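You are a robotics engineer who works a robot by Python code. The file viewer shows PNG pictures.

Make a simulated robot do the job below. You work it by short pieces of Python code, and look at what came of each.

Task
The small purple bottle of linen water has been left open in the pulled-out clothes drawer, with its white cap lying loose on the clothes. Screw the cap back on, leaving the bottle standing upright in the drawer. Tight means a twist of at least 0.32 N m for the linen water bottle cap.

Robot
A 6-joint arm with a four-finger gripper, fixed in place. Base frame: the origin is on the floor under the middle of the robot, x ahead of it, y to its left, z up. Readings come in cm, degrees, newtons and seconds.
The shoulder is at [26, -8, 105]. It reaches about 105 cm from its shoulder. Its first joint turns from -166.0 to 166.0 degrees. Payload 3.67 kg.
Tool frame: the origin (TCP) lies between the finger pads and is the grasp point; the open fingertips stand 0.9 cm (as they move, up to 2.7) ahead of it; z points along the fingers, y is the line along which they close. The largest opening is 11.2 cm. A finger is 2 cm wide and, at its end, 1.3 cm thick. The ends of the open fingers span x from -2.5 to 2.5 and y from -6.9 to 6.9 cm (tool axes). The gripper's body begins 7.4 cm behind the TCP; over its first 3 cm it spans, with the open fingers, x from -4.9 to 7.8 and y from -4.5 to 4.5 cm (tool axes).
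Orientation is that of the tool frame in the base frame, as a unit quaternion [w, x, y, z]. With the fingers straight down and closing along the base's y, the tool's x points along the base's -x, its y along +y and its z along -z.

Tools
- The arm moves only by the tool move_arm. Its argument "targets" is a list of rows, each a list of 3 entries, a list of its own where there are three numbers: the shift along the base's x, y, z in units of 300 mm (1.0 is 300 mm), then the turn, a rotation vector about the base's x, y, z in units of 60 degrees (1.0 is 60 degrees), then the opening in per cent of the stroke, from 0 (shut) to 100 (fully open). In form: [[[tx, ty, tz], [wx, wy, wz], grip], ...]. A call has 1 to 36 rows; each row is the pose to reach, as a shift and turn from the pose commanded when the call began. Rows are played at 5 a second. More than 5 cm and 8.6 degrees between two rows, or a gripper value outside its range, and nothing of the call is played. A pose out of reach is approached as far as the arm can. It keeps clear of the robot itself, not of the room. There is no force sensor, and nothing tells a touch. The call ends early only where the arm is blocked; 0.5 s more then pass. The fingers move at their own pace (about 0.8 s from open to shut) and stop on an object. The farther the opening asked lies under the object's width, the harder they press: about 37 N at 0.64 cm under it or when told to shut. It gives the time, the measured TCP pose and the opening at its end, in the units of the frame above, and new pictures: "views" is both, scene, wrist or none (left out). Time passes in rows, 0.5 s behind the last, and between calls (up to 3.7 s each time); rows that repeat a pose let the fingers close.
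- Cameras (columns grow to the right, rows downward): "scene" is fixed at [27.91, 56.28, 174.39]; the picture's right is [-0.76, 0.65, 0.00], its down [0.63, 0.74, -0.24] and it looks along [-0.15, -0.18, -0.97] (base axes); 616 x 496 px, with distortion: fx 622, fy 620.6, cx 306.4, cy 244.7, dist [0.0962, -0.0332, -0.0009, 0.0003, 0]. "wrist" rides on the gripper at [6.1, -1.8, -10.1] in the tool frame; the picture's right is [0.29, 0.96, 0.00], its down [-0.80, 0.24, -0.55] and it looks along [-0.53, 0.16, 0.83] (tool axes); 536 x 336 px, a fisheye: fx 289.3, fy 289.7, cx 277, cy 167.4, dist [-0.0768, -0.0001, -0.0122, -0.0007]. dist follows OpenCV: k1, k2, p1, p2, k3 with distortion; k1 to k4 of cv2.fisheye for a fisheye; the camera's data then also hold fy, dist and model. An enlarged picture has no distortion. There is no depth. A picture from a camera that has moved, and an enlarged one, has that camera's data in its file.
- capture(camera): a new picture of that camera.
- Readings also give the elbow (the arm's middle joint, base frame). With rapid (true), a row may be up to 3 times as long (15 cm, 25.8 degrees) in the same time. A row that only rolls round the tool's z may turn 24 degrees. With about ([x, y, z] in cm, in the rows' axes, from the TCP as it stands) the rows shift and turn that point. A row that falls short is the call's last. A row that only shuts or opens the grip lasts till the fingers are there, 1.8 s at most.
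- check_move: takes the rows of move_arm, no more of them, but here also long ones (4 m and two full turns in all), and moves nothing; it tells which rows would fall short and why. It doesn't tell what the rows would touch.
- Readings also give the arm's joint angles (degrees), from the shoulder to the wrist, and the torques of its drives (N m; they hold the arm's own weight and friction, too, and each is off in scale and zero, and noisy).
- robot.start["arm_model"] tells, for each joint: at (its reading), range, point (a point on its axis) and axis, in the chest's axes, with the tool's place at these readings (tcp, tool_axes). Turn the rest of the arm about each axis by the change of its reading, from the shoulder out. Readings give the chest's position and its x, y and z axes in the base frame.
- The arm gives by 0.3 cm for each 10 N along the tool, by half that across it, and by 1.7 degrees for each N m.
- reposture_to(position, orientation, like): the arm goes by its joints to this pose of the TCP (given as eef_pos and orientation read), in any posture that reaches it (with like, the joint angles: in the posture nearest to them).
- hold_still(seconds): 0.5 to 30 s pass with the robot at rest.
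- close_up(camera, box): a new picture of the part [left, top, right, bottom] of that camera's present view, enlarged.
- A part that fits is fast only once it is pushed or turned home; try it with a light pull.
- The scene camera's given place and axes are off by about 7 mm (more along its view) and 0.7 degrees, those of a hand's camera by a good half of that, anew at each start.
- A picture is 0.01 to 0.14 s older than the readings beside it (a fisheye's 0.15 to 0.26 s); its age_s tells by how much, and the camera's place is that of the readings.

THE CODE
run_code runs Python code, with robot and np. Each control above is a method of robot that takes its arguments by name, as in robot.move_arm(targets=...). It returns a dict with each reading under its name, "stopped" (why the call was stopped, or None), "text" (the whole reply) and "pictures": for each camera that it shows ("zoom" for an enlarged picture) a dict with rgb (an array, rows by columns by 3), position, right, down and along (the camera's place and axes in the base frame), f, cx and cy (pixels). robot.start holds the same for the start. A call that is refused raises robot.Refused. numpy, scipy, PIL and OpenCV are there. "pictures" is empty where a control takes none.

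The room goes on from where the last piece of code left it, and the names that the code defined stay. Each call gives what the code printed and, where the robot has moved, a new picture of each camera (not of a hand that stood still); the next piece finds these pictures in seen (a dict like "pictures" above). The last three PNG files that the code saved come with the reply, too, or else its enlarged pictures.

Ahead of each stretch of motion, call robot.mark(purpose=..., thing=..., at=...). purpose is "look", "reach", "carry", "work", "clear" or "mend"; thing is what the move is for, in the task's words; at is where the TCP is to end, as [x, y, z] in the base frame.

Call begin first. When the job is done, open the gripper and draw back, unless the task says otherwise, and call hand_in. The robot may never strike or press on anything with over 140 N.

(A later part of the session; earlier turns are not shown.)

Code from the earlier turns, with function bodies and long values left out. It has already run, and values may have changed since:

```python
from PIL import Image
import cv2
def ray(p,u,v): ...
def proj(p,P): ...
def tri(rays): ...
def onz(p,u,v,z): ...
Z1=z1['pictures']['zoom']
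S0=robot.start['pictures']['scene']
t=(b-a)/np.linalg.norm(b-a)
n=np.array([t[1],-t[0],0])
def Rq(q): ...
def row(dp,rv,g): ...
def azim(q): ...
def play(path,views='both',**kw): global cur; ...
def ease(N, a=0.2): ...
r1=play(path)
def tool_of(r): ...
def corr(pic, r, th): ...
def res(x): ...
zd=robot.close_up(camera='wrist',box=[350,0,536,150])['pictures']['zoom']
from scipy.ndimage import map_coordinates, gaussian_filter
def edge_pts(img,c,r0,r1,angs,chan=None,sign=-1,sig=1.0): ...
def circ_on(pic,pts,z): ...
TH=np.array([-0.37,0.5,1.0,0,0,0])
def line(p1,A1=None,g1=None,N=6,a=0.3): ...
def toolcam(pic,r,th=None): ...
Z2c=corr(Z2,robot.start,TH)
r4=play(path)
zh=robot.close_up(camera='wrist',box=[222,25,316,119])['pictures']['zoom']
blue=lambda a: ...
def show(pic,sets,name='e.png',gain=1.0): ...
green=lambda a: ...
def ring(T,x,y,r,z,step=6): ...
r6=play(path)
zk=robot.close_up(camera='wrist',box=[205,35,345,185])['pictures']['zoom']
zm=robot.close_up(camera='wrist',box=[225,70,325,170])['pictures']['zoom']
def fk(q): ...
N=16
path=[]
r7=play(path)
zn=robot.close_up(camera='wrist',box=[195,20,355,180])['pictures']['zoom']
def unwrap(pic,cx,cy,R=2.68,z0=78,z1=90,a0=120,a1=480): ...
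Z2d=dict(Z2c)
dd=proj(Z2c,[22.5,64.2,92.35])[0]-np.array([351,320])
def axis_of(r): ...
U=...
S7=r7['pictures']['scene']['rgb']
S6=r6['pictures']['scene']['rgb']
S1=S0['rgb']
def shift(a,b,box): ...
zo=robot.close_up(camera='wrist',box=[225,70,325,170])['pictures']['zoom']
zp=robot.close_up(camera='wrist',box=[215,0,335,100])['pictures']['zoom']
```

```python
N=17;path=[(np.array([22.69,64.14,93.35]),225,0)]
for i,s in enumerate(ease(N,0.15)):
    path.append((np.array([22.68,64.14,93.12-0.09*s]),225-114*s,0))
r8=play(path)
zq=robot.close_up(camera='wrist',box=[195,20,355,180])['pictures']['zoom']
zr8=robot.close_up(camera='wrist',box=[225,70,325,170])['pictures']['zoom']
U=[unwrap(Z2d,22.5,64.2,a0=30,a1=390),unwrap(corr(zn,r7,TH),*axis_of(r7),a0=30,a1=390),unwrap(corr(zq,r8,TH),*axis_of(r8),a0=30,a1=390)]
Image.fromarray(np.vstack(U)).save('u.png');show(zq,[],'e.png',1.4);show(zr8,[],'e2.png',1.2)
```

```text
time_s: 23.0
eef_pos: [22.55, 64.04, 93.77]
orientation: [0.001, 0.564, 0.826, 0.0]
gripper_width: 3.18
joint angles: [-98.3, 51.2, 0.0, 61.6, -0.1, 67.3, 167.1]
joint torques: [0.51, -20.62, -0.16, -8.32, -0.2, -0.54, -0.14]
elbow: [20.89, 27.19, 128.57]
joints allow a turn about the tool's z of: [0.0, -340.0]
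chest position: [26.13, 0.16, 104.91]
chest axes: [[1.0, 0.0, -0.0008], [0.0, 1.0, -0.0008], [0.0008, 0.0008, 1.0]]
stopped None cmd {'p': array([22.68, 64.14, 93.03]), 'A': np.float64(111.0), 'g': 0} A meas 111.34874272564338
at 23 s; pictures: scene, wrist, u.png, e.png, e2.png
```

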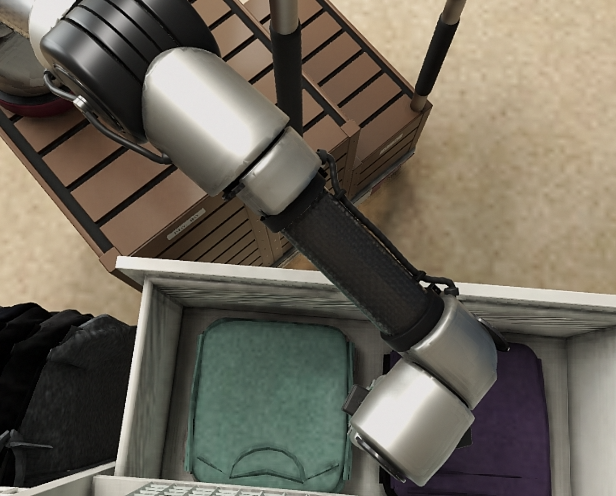

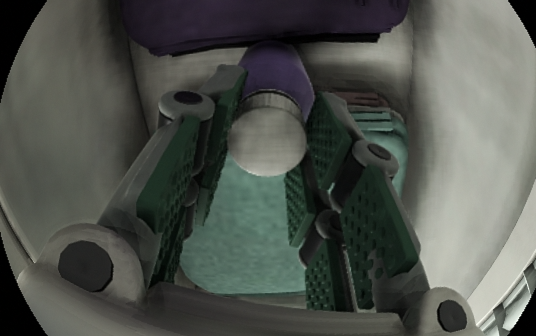

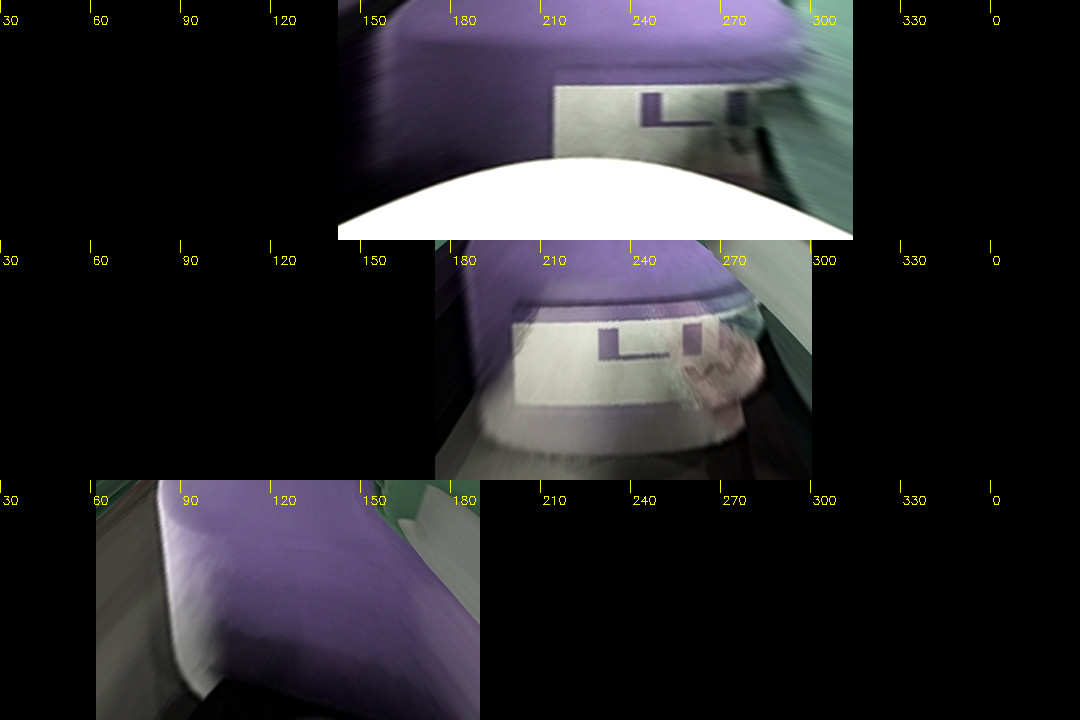

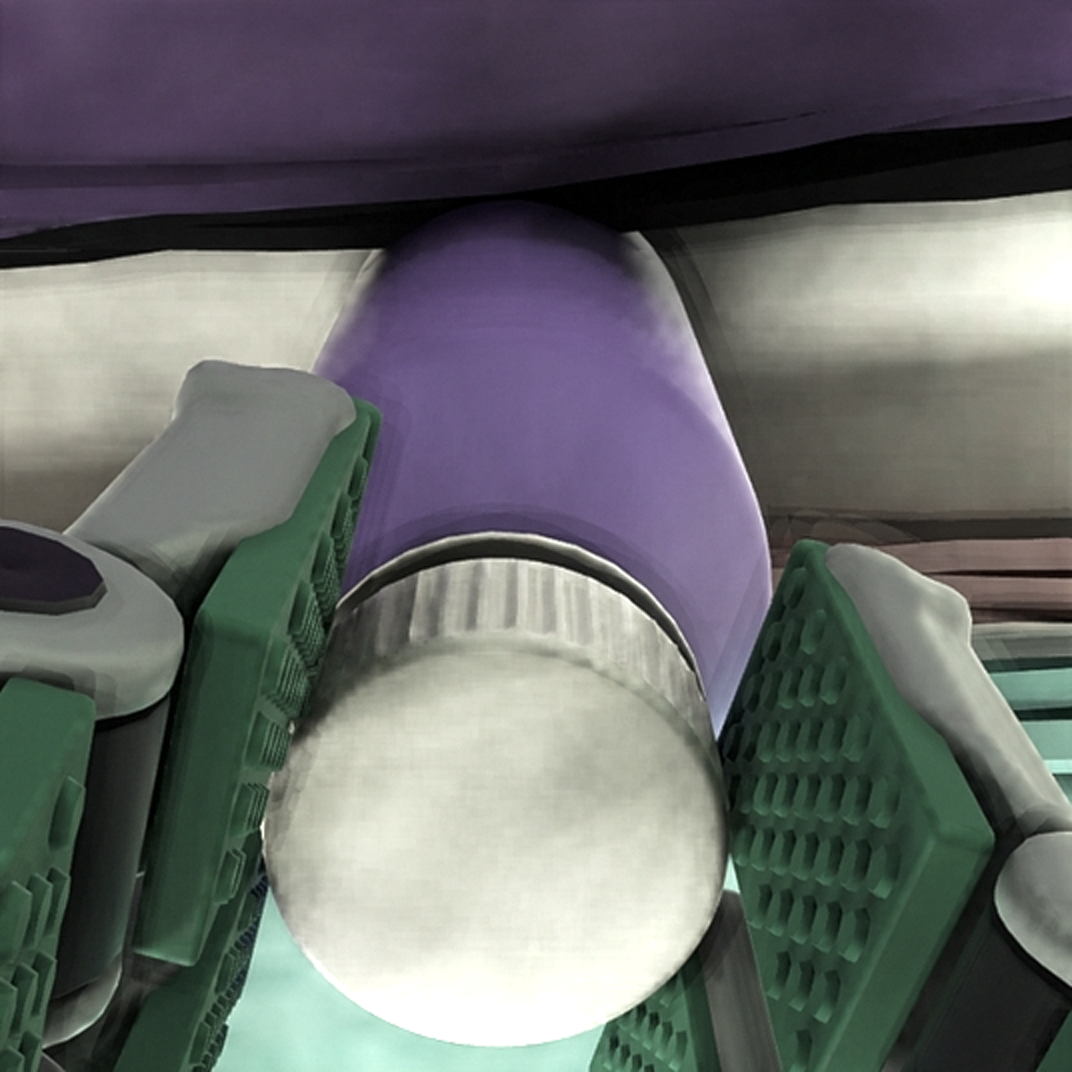

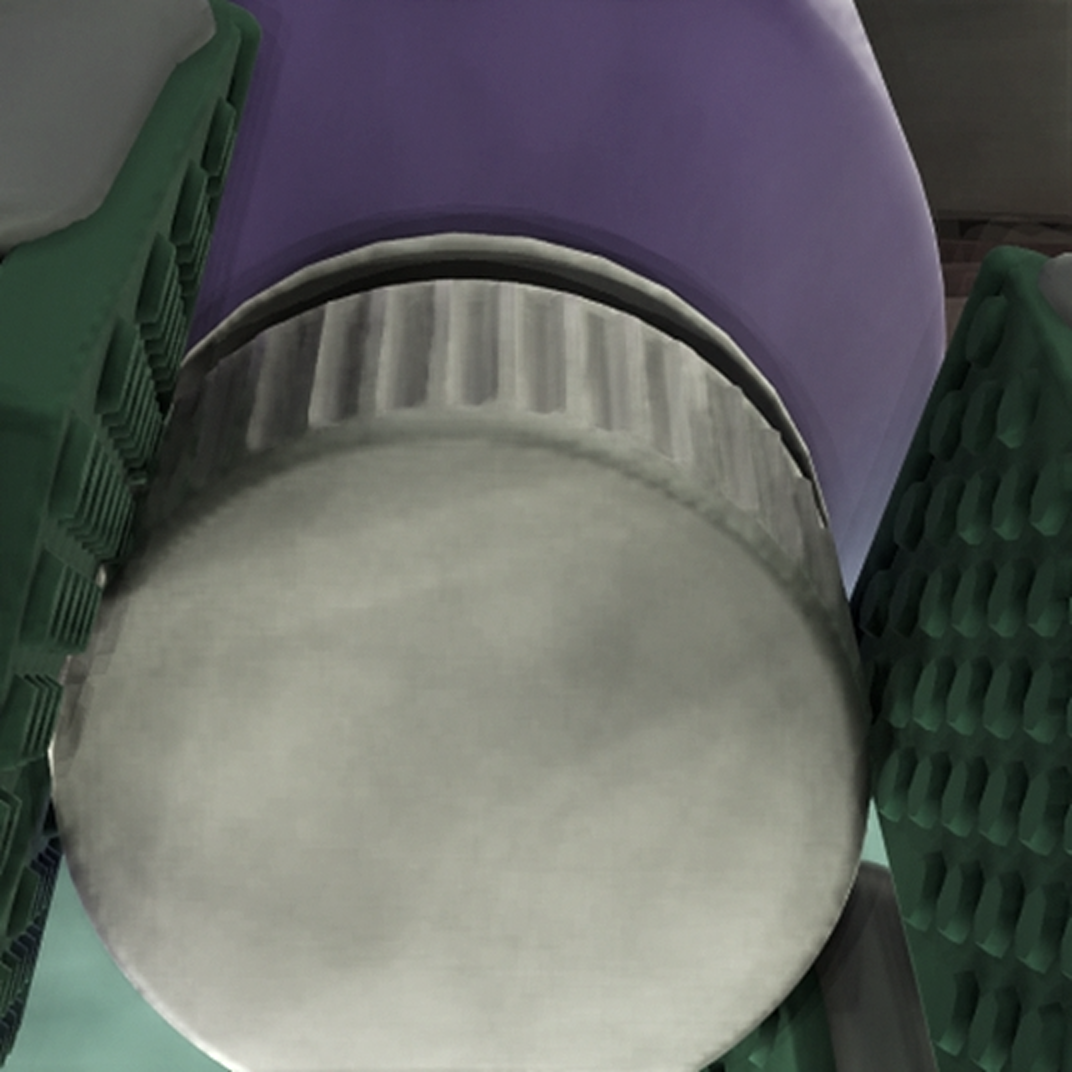

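```python
robot.mark(purpose='work',thing='regrip the white cap for the next turn',at=[22.62,64.1,93.75])
pp=np.array([22.65,64.12,93.75])
path=[(np.array([22.67,64.13,93.45]),111,0),(pp,111,0),(pp,111,46)]
for s in ease(13,0.2): path.append((pp,111+224*s,46))
r9=play(path)
zs=robot.close_up(camera='wrist',box=[195,20,355,180])['pictures']['zoom']
U=[unwrap(corr(zk,r6,TH),*axis_of(r6)),unwrap(corr(zs,r9,TH),*axis_of(r9))]
Image.fromarray(np.vstack(U)).save('u.png');show(zs,[],'e.png',1.4)
```

```text
time_s: 26.9
eef_pos: [22.53, 64.06, 93.99]
orientation: [0.003, 0.977, -0.214, 0.0]
gripper_width: 5.16
joint angles: [-98.4, 51.0, 0.0, 61.7, 0.0, 67.5, -57.0]
joint torques: [1.16, -29.29, -0.6, -14.03, -1.63, 0.14, 0.02]
elbow: [20.81, 27.29, 128.42]
joints allow a turn about the tool's z of: [230.0, -110.0]
chest position: [26.15, 0.25, 104.9]
chest axes: [[1.0, 0.0, -0.0009], [0.0, 1.0, -0.0017], [0.0009, 0.0017, 1.0]]
stopped None cmd {'p': array([22.65, 64.12, 93.75]), 'A': np.float64(335.0), 'g': 46} A meas 335.29056165373174
at 27 s; pictures: scene, wrist, u.png, e.png
```

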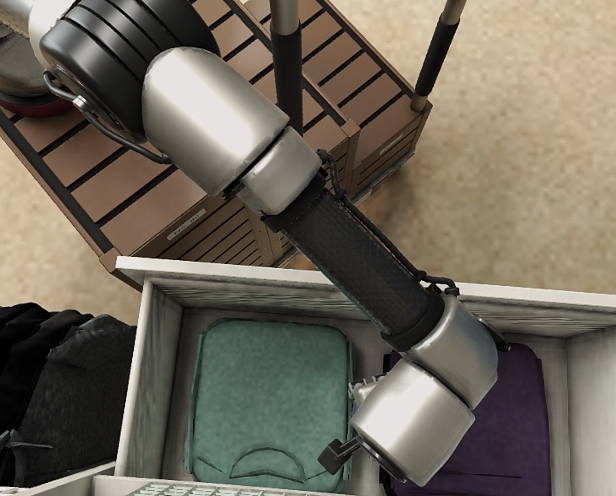

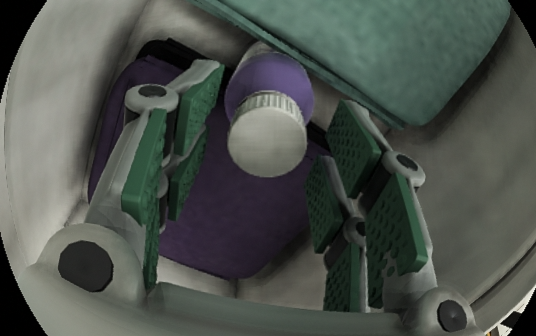

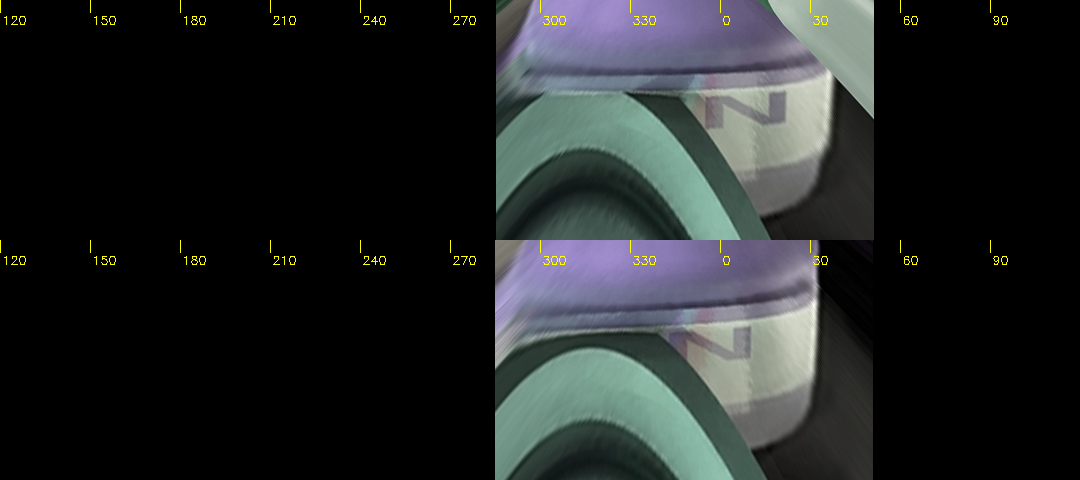

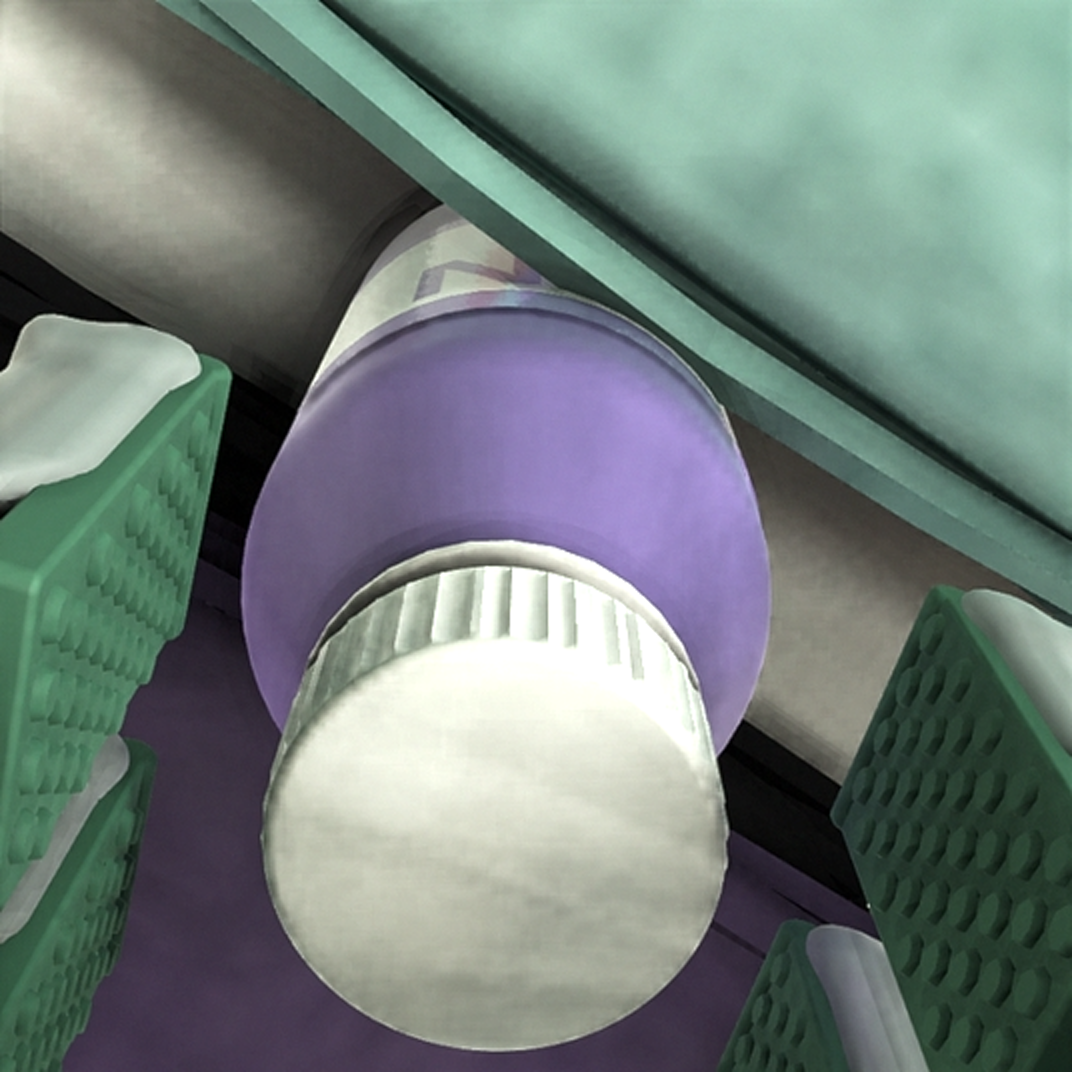

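```python
robot.mark(purpose='work',thing='screw the white cap tight',at=[22.6,64.1,93.6])
xy=np.array([22.62,64.13])
path=[(pp,335,0),(np.r_[xy,93.3],335,0),(np.r_[xy,92.85],335,0)]
for s in ease(9,0.15): path.append((np.r_[xy,92.8-0.07*s],335-60*s,0))
r10=play(path)
def look(r,prev=[]):
    a=robot.close_up(camera='wrist',box=[195,20,355,180])['pictures']['zoom']
    b=robot.close_up(camera='wrist',box=[225,70,325,170])['pictures']['zoom']
    u=unwrap(corr(a,r,TH),*axis_of(r))
    Image.fromarray(np.vstack(prev+[u])).save('u.png');show(a,[],'e.png',1.4);show(b,[],'e2.png',1.2)
    return a,b,u
u7=unwrap(corr(zn,r7,TH),*axis_of(r7));u9=unwrap(corr(zs,r9,TH),*axis_of(r9))
a10,b10,u10=look(r10,[u7,u9])
```

```text
time_s: 30.1
eef_pos: [22.46, 64.25, 93.89]
orientation: [-0.006, 0.74, -0.672, -0.005]
gripper_width: 3.17
joint angles: [-98.4, 50.8, 0.0, 62.2, -0.1, 66.1, 2.8]
joint torques: [0.21, -15.82, -0.51, -3.4, 0.12, 0.69, -0.08]
elbow: [20.96, 26.92, 128.59]
joints allow a turn about the tool's z of: [170.0, -170.0]
chest position: [26.12, 0.16, 104.91]
chest axes: [[1.0, 0.0, -0.0007], [0.0, 1.0, -0.0008], [0.0007, 0.0008, 1.0]]
stopped None cmd {'p': array([22.62, 64.13, 92.73]), 'A': np.float64(275.0), 'g': 0} A meas 275.51527178885954
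at 30 s; pictures: scene, wrist, u.png, e.png, e2.png
```

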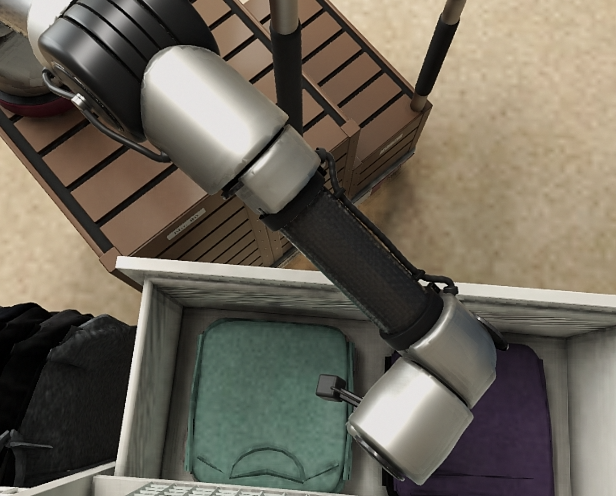

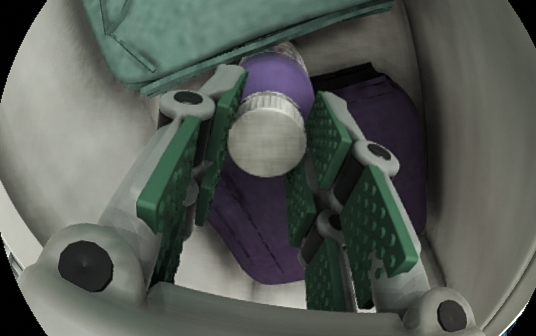

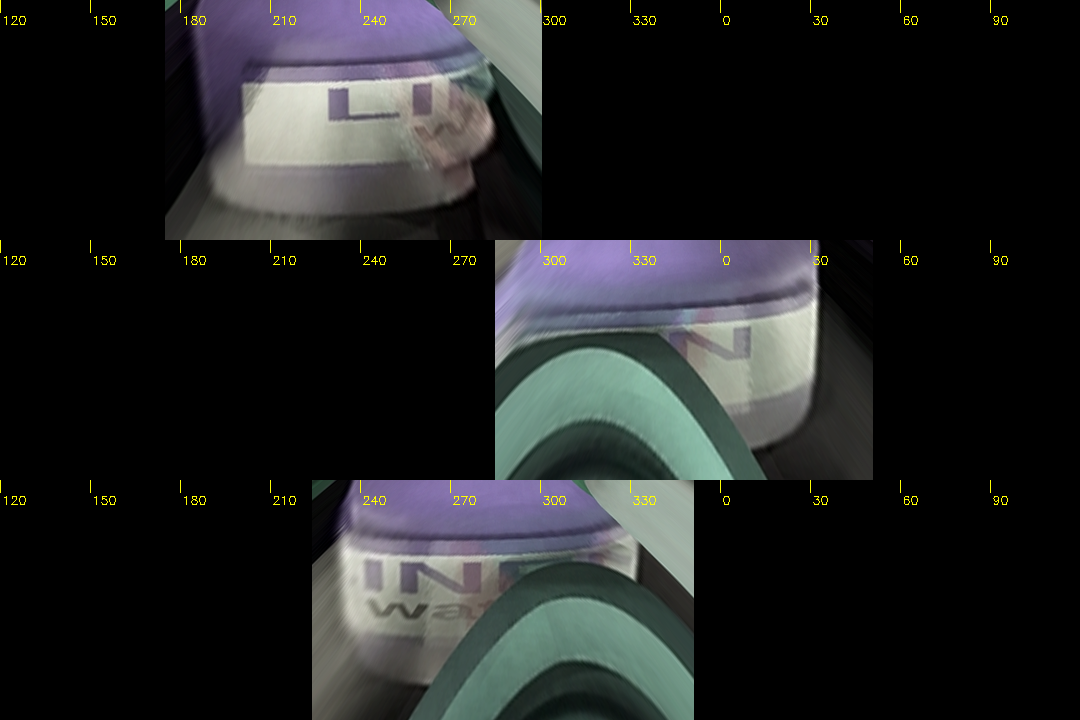

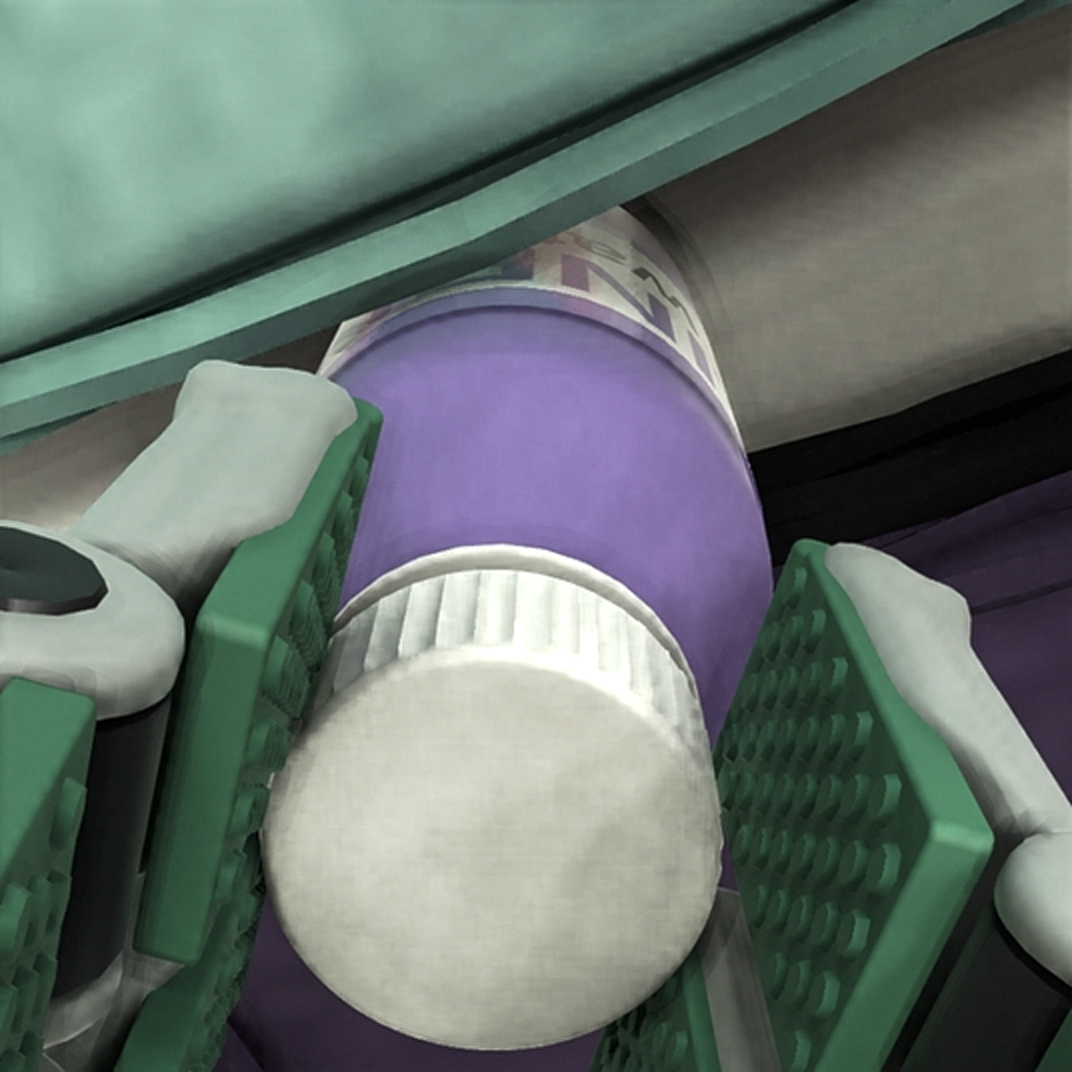

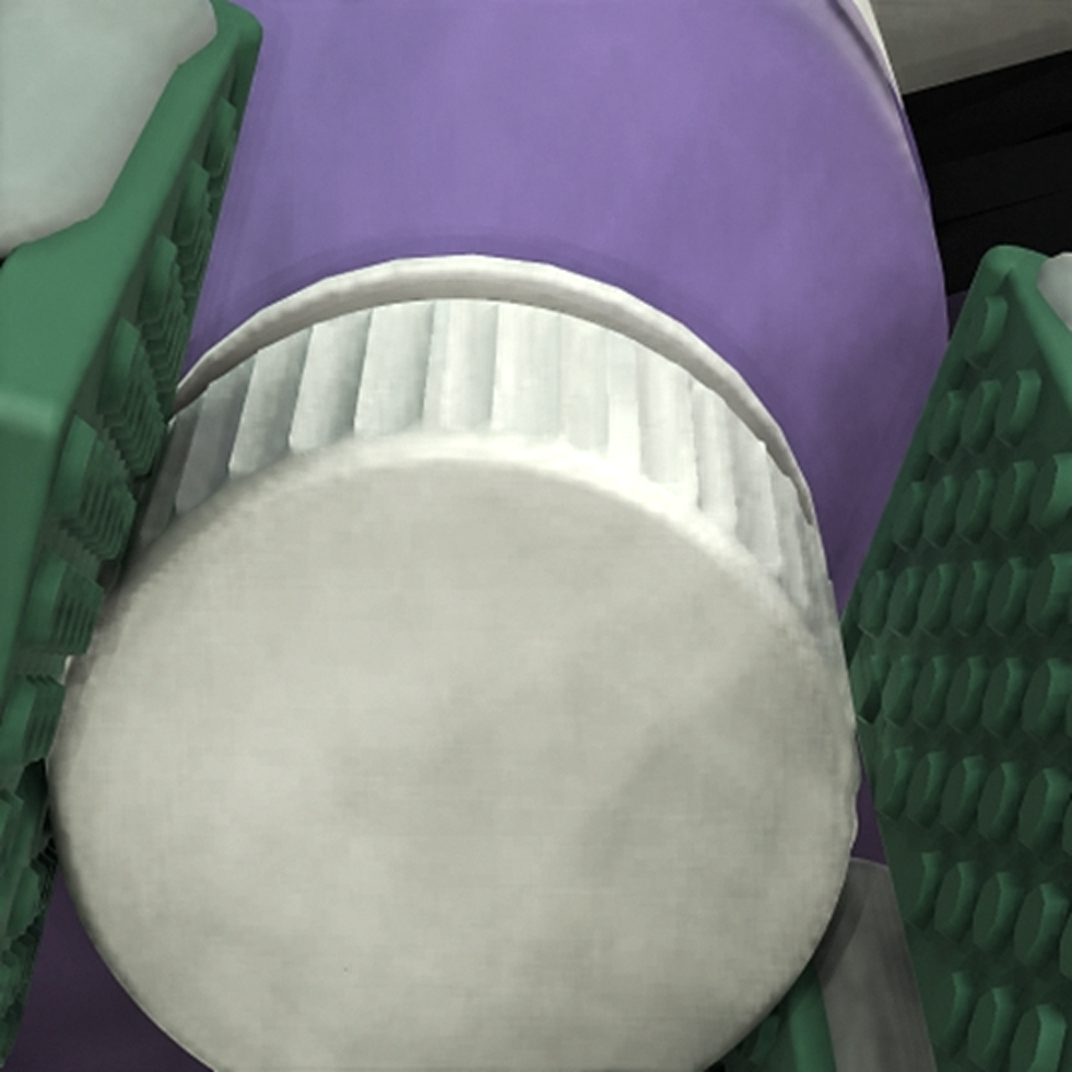

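```python
c=robot.capture(camera='wrist');print(c['text']);print([k for k in c])
b9=None
def gap(pic):
    g=gaussian_filter(pic['rgb'].astype(float),(0.8,0.8,0))
    col=g[100:170,225:250].mean(1)
    e1=np.argmax(np.gradient(col[:,1]-col[:,2]))
    return col[:,1].round(0),e1
import matplotlib
matplotlib.use('Agg')
import matplotlib.pyplot as plt
plt.figure(figsize=(10,5))
for nm,pc in (('r6',zm),('r7',zo),('r8',zr8),('r10',b10)):
    col=pc['rgb'][90:230,230:245,1].astype(float).mean(1);plt.plot(np.arange(90,230),col,label=nm)
plt.legend();plt.grid();plt.savefig('g.png')
for i in range(3):
    h=robot.hold_still(seconds=0.5);print(h['time_s'],h['joint torques'],h['joint angles'],h['eef_pos'],h['orientation'])
```

```text
taken
['stopped', 'text', 'taken', 'pictures']
Traceback (most recent call last):
  File "code29", line 8, in <module>
    import matplotlib
ModuleNotFoundError: No module named 'matplotlib'
at 30 s; pictures: none, as the robot has not moved
```

```python
def crop(pc): 
    im=pc['rgb'][90:230,120:380].astype(float);im=np.clip(im*220/np.percentile(im,99),0,255).astype(np.uint8)
    return cv2.resize(im,None,fx=2.4,fy=2.4,interpolation=cv2.INTER_CUBIC)
Image.fromarray(np.vstack([np.hstack([crop(zm),crop(zo)]),np.hstack([crop(zr8),crop(b10)])])).save('g.png')
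for i in range(3):
    h=robot.hold_still(seconds=0.5);print(h['time_s'],h['joint torques'],h['joint angles'],h['eef_pos'],h['orientation'])
```

```text
30.6 [1.81, -16.43, -0.22, -3.67, -0.22, 0.41, 0.04] [-98.3, 50.8, 0.0, 62.2, 0.0, 66.2, 3.1] [22.49, 64.26, 93.89] [-0.005, 0.738, -0.675, -0.005]
31.1 [1.0, -16.28, 0.67, -2.78, -0.32, 0.41, -0.03] [-98.3, 50.8, 0.0, 62.3, 0.0, 66.1, 3.1] [22.49, 64.23, 93.89] [-0.005, 0.738, -0.675, -0.005]
31.6 [0.92, -16.09, -0.01, -3.89, -0.28, 0.4, 0.05] [-98.3, 50.8, 0.0, 62.3, 0.0, 66.1, 3.2] [22.5, 64.23, 93.89] [-0.005, 0.738, -0.675, -0.005]
at 32 s; pictures: scene, wrist, g.png
```

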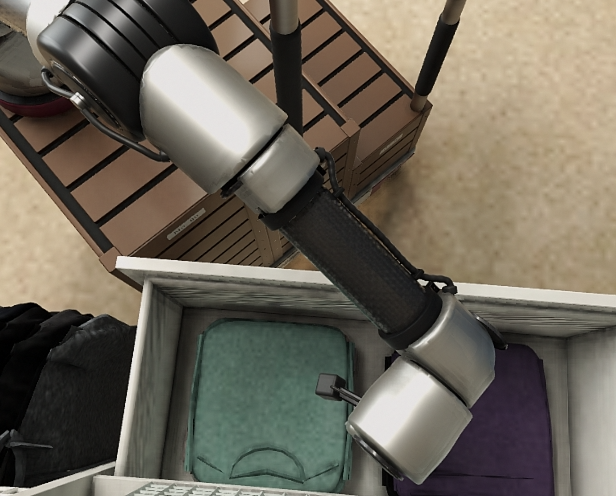

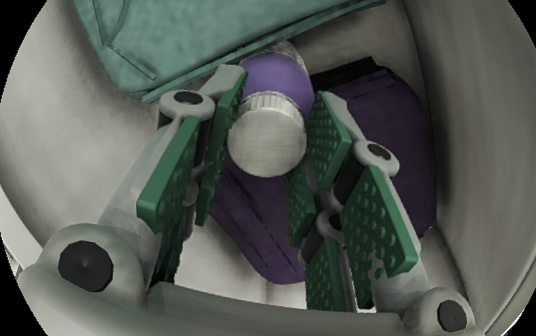

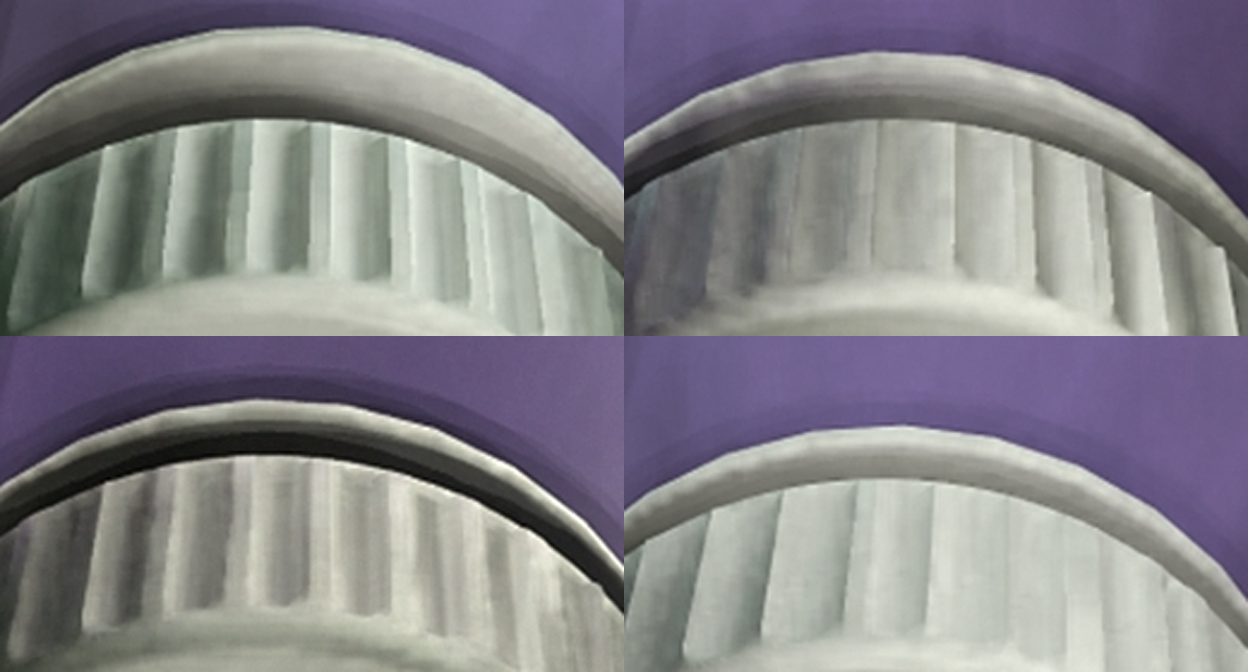

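```python
r11=h
a11,b11,u11=look(r11,[unwrap(Z2d,22.5,64.2),u7,u9,u10])
print(a11['age_s'],a10['age_s'],zn['age_s'],zs['age_s'])
def gapm(pc):
    g=gaussian_filter(pc['rgb'].astype(float),(0.7,0.7,0));out=[]
    for x in range(200,280,4):
        col=g[90:175,x];ys=np.arange(0,84,0.05)
        a=map_coordinates(col[:,1]-col[:,2],[ys],order=3);e1=ys[np.argmax(np.gradient(a))]
        b=map_coordinates(col[:,1],[ys],order=3);gb=np.gradient(b);gb[ys<e1+15]=0;gb[ys>e1+45]=0;e2=ys[np.argmax(gb)]
        out.append(e2-e1)
    return np.median(out).round(2),np.round(out,1)
for nm,pc in (('r6',zm),('r7',zo),('r8',zr8),('r10',b10),('r11',b11)): print(nm,gapm(pc))
```

```text
0.249 0.249 0.259 0.259
r6 (np.float64(38.68), array([37.4, 37.6, 38.2, 38.6, 38. , 38. , 38. , 38.1, 38.4, 38.7, 38.7,
       39. , 39.4, 39.2, 38.8, 39.1, 38.7, 39. , 39.2, 39.3]))
r7 (np.float64(27.83), array([27.3, 27.4, 27.3, 27.8, 27.6, 27.9, 28.2, 28. , 27.8, 27.8, 27.8,
       27.4, 28. , 27.9, 27.8, 28.6, 28.2, 28.1, 27.7, 27.7]))
r8 (np.float64(22.9), array([22.5, 22.8, 22.5, 23.2, 22.4, 22.9, 23.1, 23.4, 23.2, 22.8, 22.6,
       22.7, 22.8, 22.9, 23.1, 23.7, 23.5, 23.6, 23.6, 22.6]))
r10 (np.float64(21.92), array([22.3, 21.8, 21.8, 21.5, 21.3, 21.4, 21.6, 21.8, 21.9, 22.4, 22.2,
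       22.2, 21.8, 21.9, 22. , 22. , 22. , 22.5, 22.4, 22.5]))
r11 (np.float64(21.95), array([22.2, 21.7, 21.6, 21.4, 21.4, 21.4, 21.6, 21.7, 21.9, 22.4, 22.3,
       22.2, 21.8, 21.9, 22.1, 22. , 22.1, 22.6, 22.4, 22.5]))
at 32 s; pictures: u.png, e.png, e2.png
```

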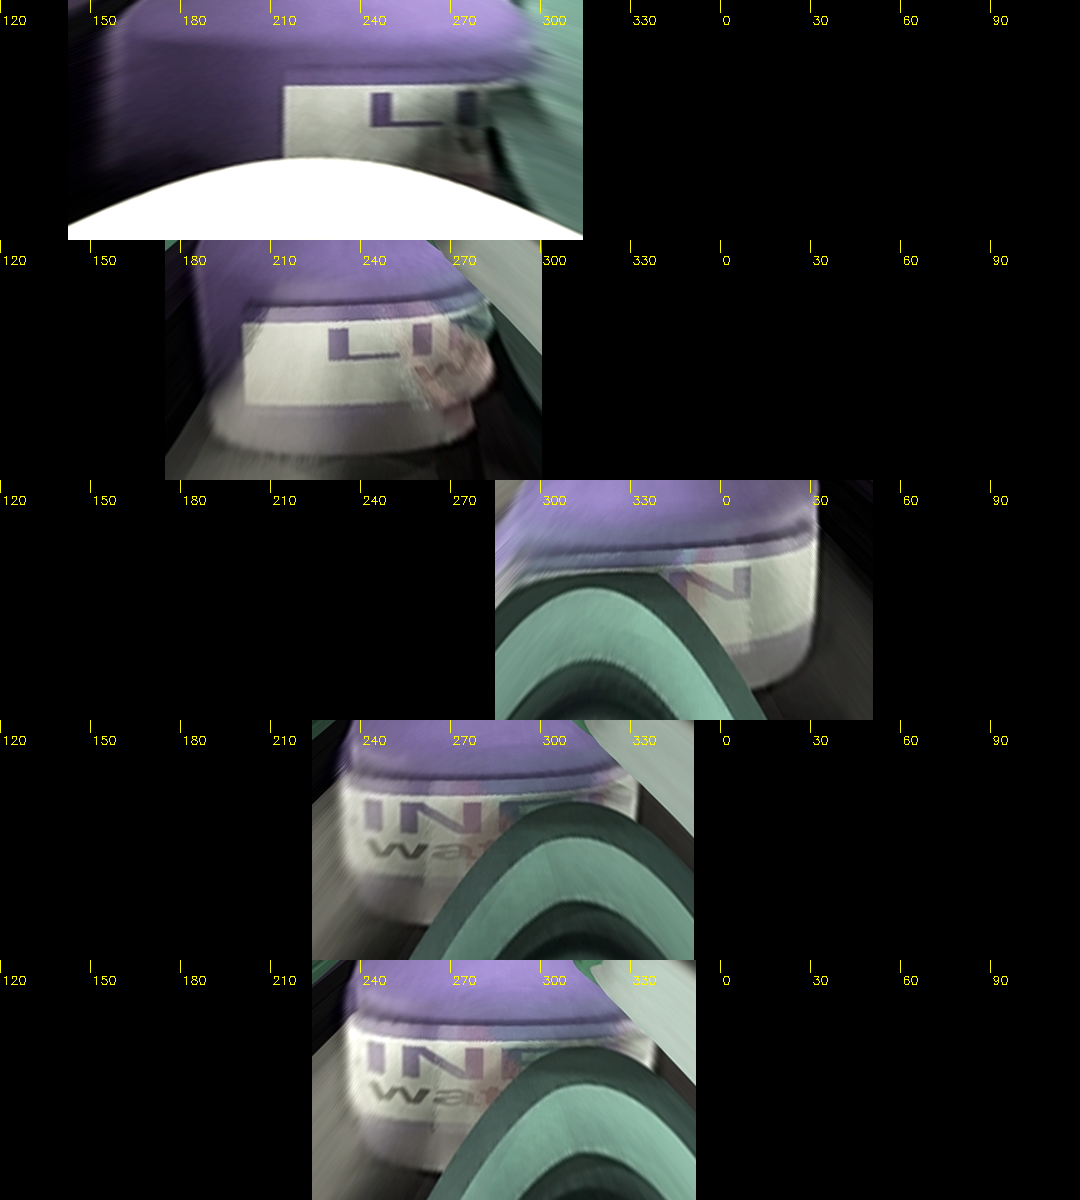

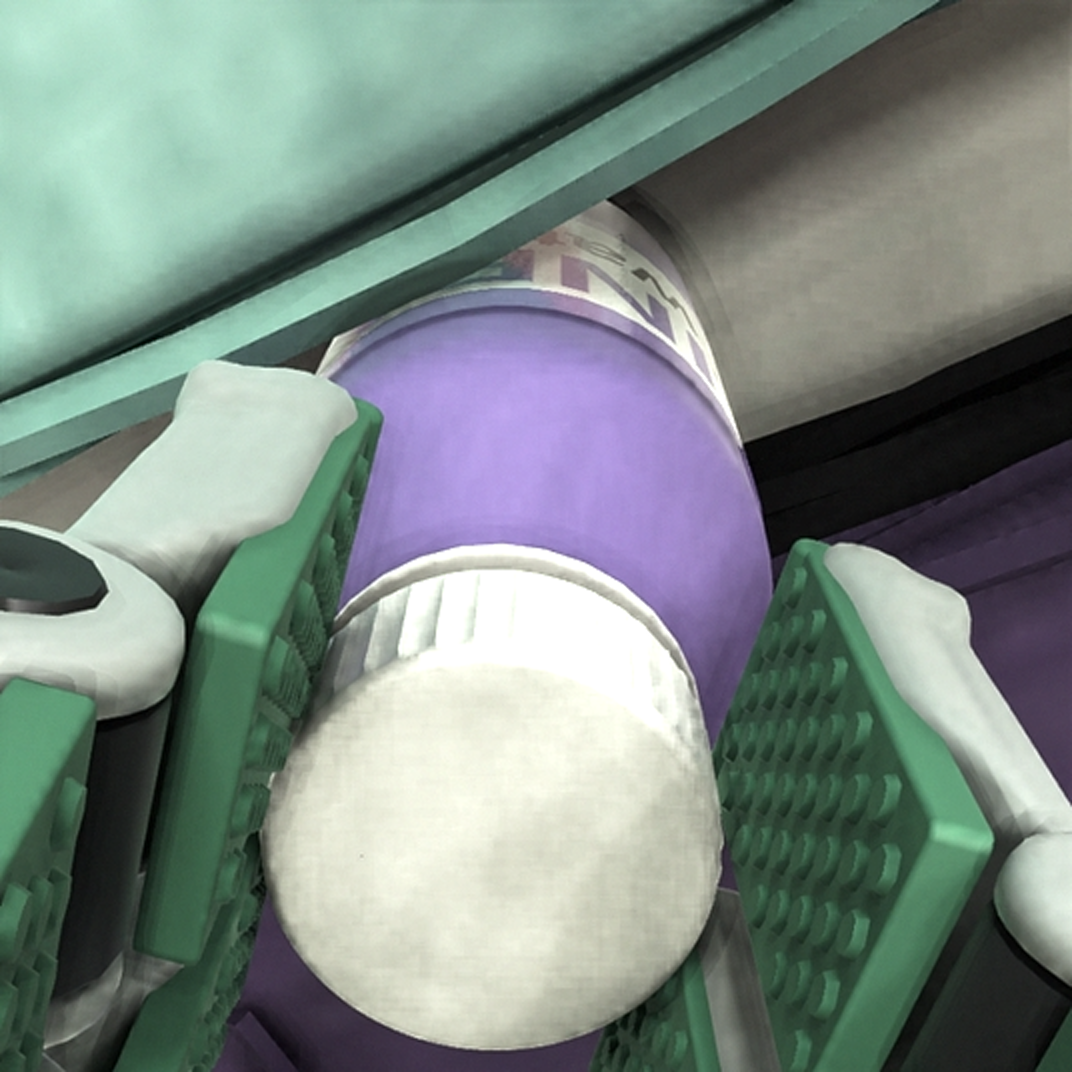

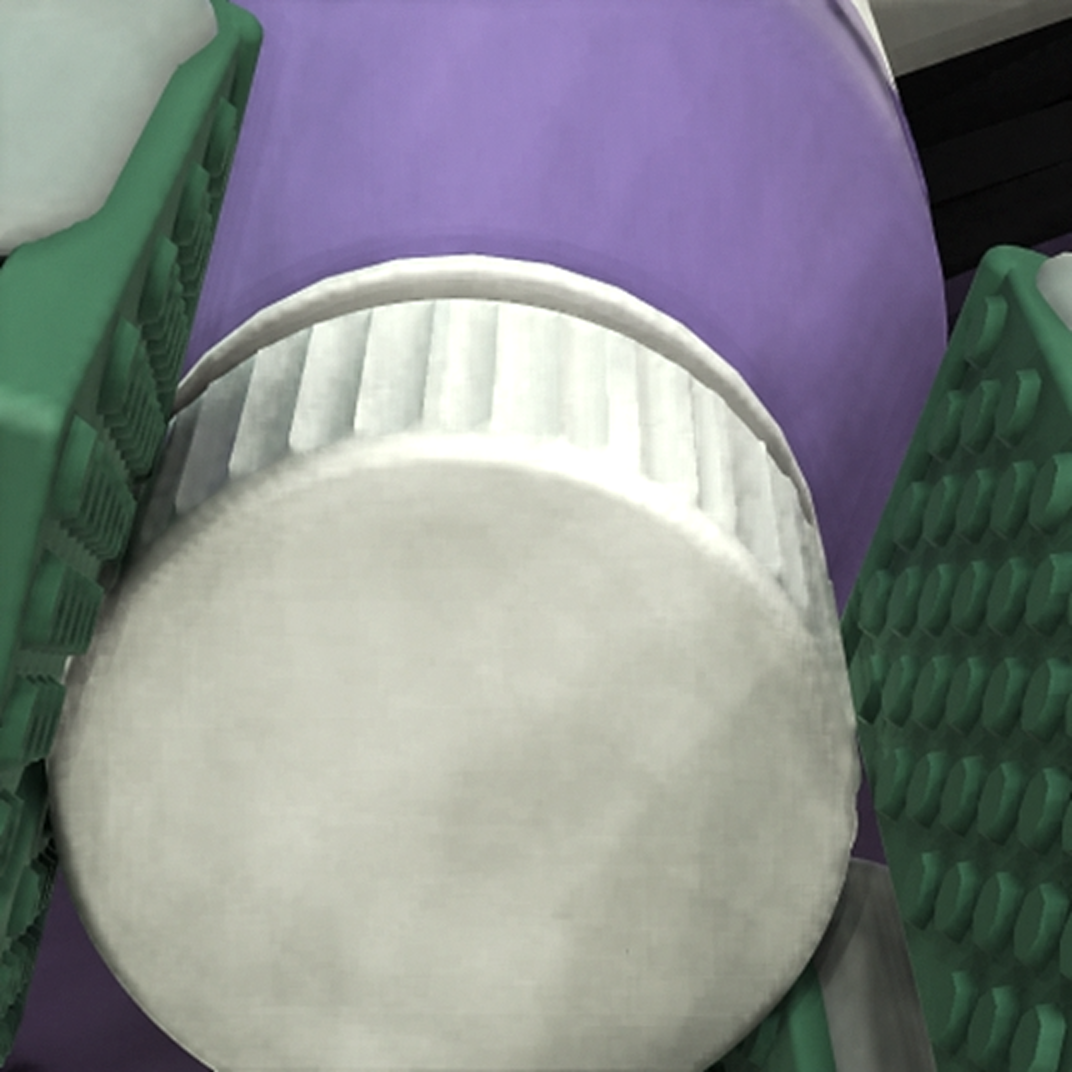

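```python
S11=seen['scene']['rgb']
print('green',shift(S1,S11,(215,430,315,480)),shift(S1,S11,(190,312,260,350)),'purple',shift(S1,S11,(520,440,565,490)),shift(S1,S11,(515,335,555,380)),'drawer',shift(S1,S11,(110,250,190,320)))
for nm,r in (('r6',r6),('r7',r7),('r8',r8),('r9',r9),('r10',r10),('r11',r11)):
    p,M=tool_of(r);print(nm,p,np.degrees(M[:2,2]).round(2),'base if rigid',(p+M[:,2]*16).round(2))
# top-down rectified views in the (t,n) frame at several heights
def topview(pic,z,c=(22.5,64.15),half=9,res=30):
    g=np.arange(-half,half,1/res);TT,NN=np.meshgrid(g,g)
    P=np.array([c[0],c[1],z])+TT.ravel()[:,None]*t+NN.ravel()[:,None]*n
    uv=proj(pic,P).astype(np.float32)
    im=cv2.remap(pic['rgb'],uv[:,0].reshape(TT.shape),uv[:,1].reshape(TT.shape),cv2.INTER_CUBIC)
    im=np.clip((im/255.)**0.7*290,0,255).astype(np.uint8)
    cv2.circle(im,(half*res,half*res),int(2.68*res),(255,0,0),1)
    return im
big=robot.close_up(camera='wrist',box=[130,0,420,150])['pictures']['zoom']
Z1d=dict(Z1);dd=proj(Z1,[22.5,64.2,92.35])[0]-np.array([461.5,270.5]);Z1d['cx']-=dd[0];Z1d['cy']-=dd[1]
# drawer floor corner and stack tops
print('floor corner',tri([ray(S0,184,307),ray(corr(zd,r1,TH),158,389)]))
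for nm,z in (('a',78.),('b',85.)):
    Image.fromarray(np.vstack([np.hstack([topview(Z1d,z),topview(corr(big,r11,TH),z)]),np.hstack([topview(corr(zn,r7,TH),z),topview(corr(zs,r9,TH),z)])])).save(nm+'.png')
```

```text
green (array([0.09, 0.11], dtype=float32), 0.969) (array([-0.23,  0.  ], dtype=float32), 0.987) purple (array([2.95, 1.38], dtype=float32), 0.988) (array([1.45, 0.37], dtype=float32), 0.948) drawer (array([-0.1 ,  0.13], dtype=float32), 0.998)
r6 [22.6  64.16 94.07] [-0.25 -0.06] base if rigid [22.53 64.14 78.07]
r7 [22.55 64.04 93.95] [-0.09  0.21] base if rigid [22.53 64.1  77.95]
r8 [22.55 64.04 93.77] [ 0.09 -0.06] base if rigid [22.58 64.02 77.77]
r9 [22.53 64.06 93.99] [-0.07 -0.34] base if rigid [22.51 63.97 77.99]
r10 [22.46 64.25 93.89] [0.04 0.89] base if rigid [22.47 64.5  77.89]
r11 [22.5  64.23 93.89] [-0.04  0.81] base if rigid [22.49 64.46 77.89]
floor corner (array([33.3418982 , 33.462623  , 76.90627356]), [0.24089695837653952, 0.24089695837655528])
at 32 s; pictures: a.png, b.png
```

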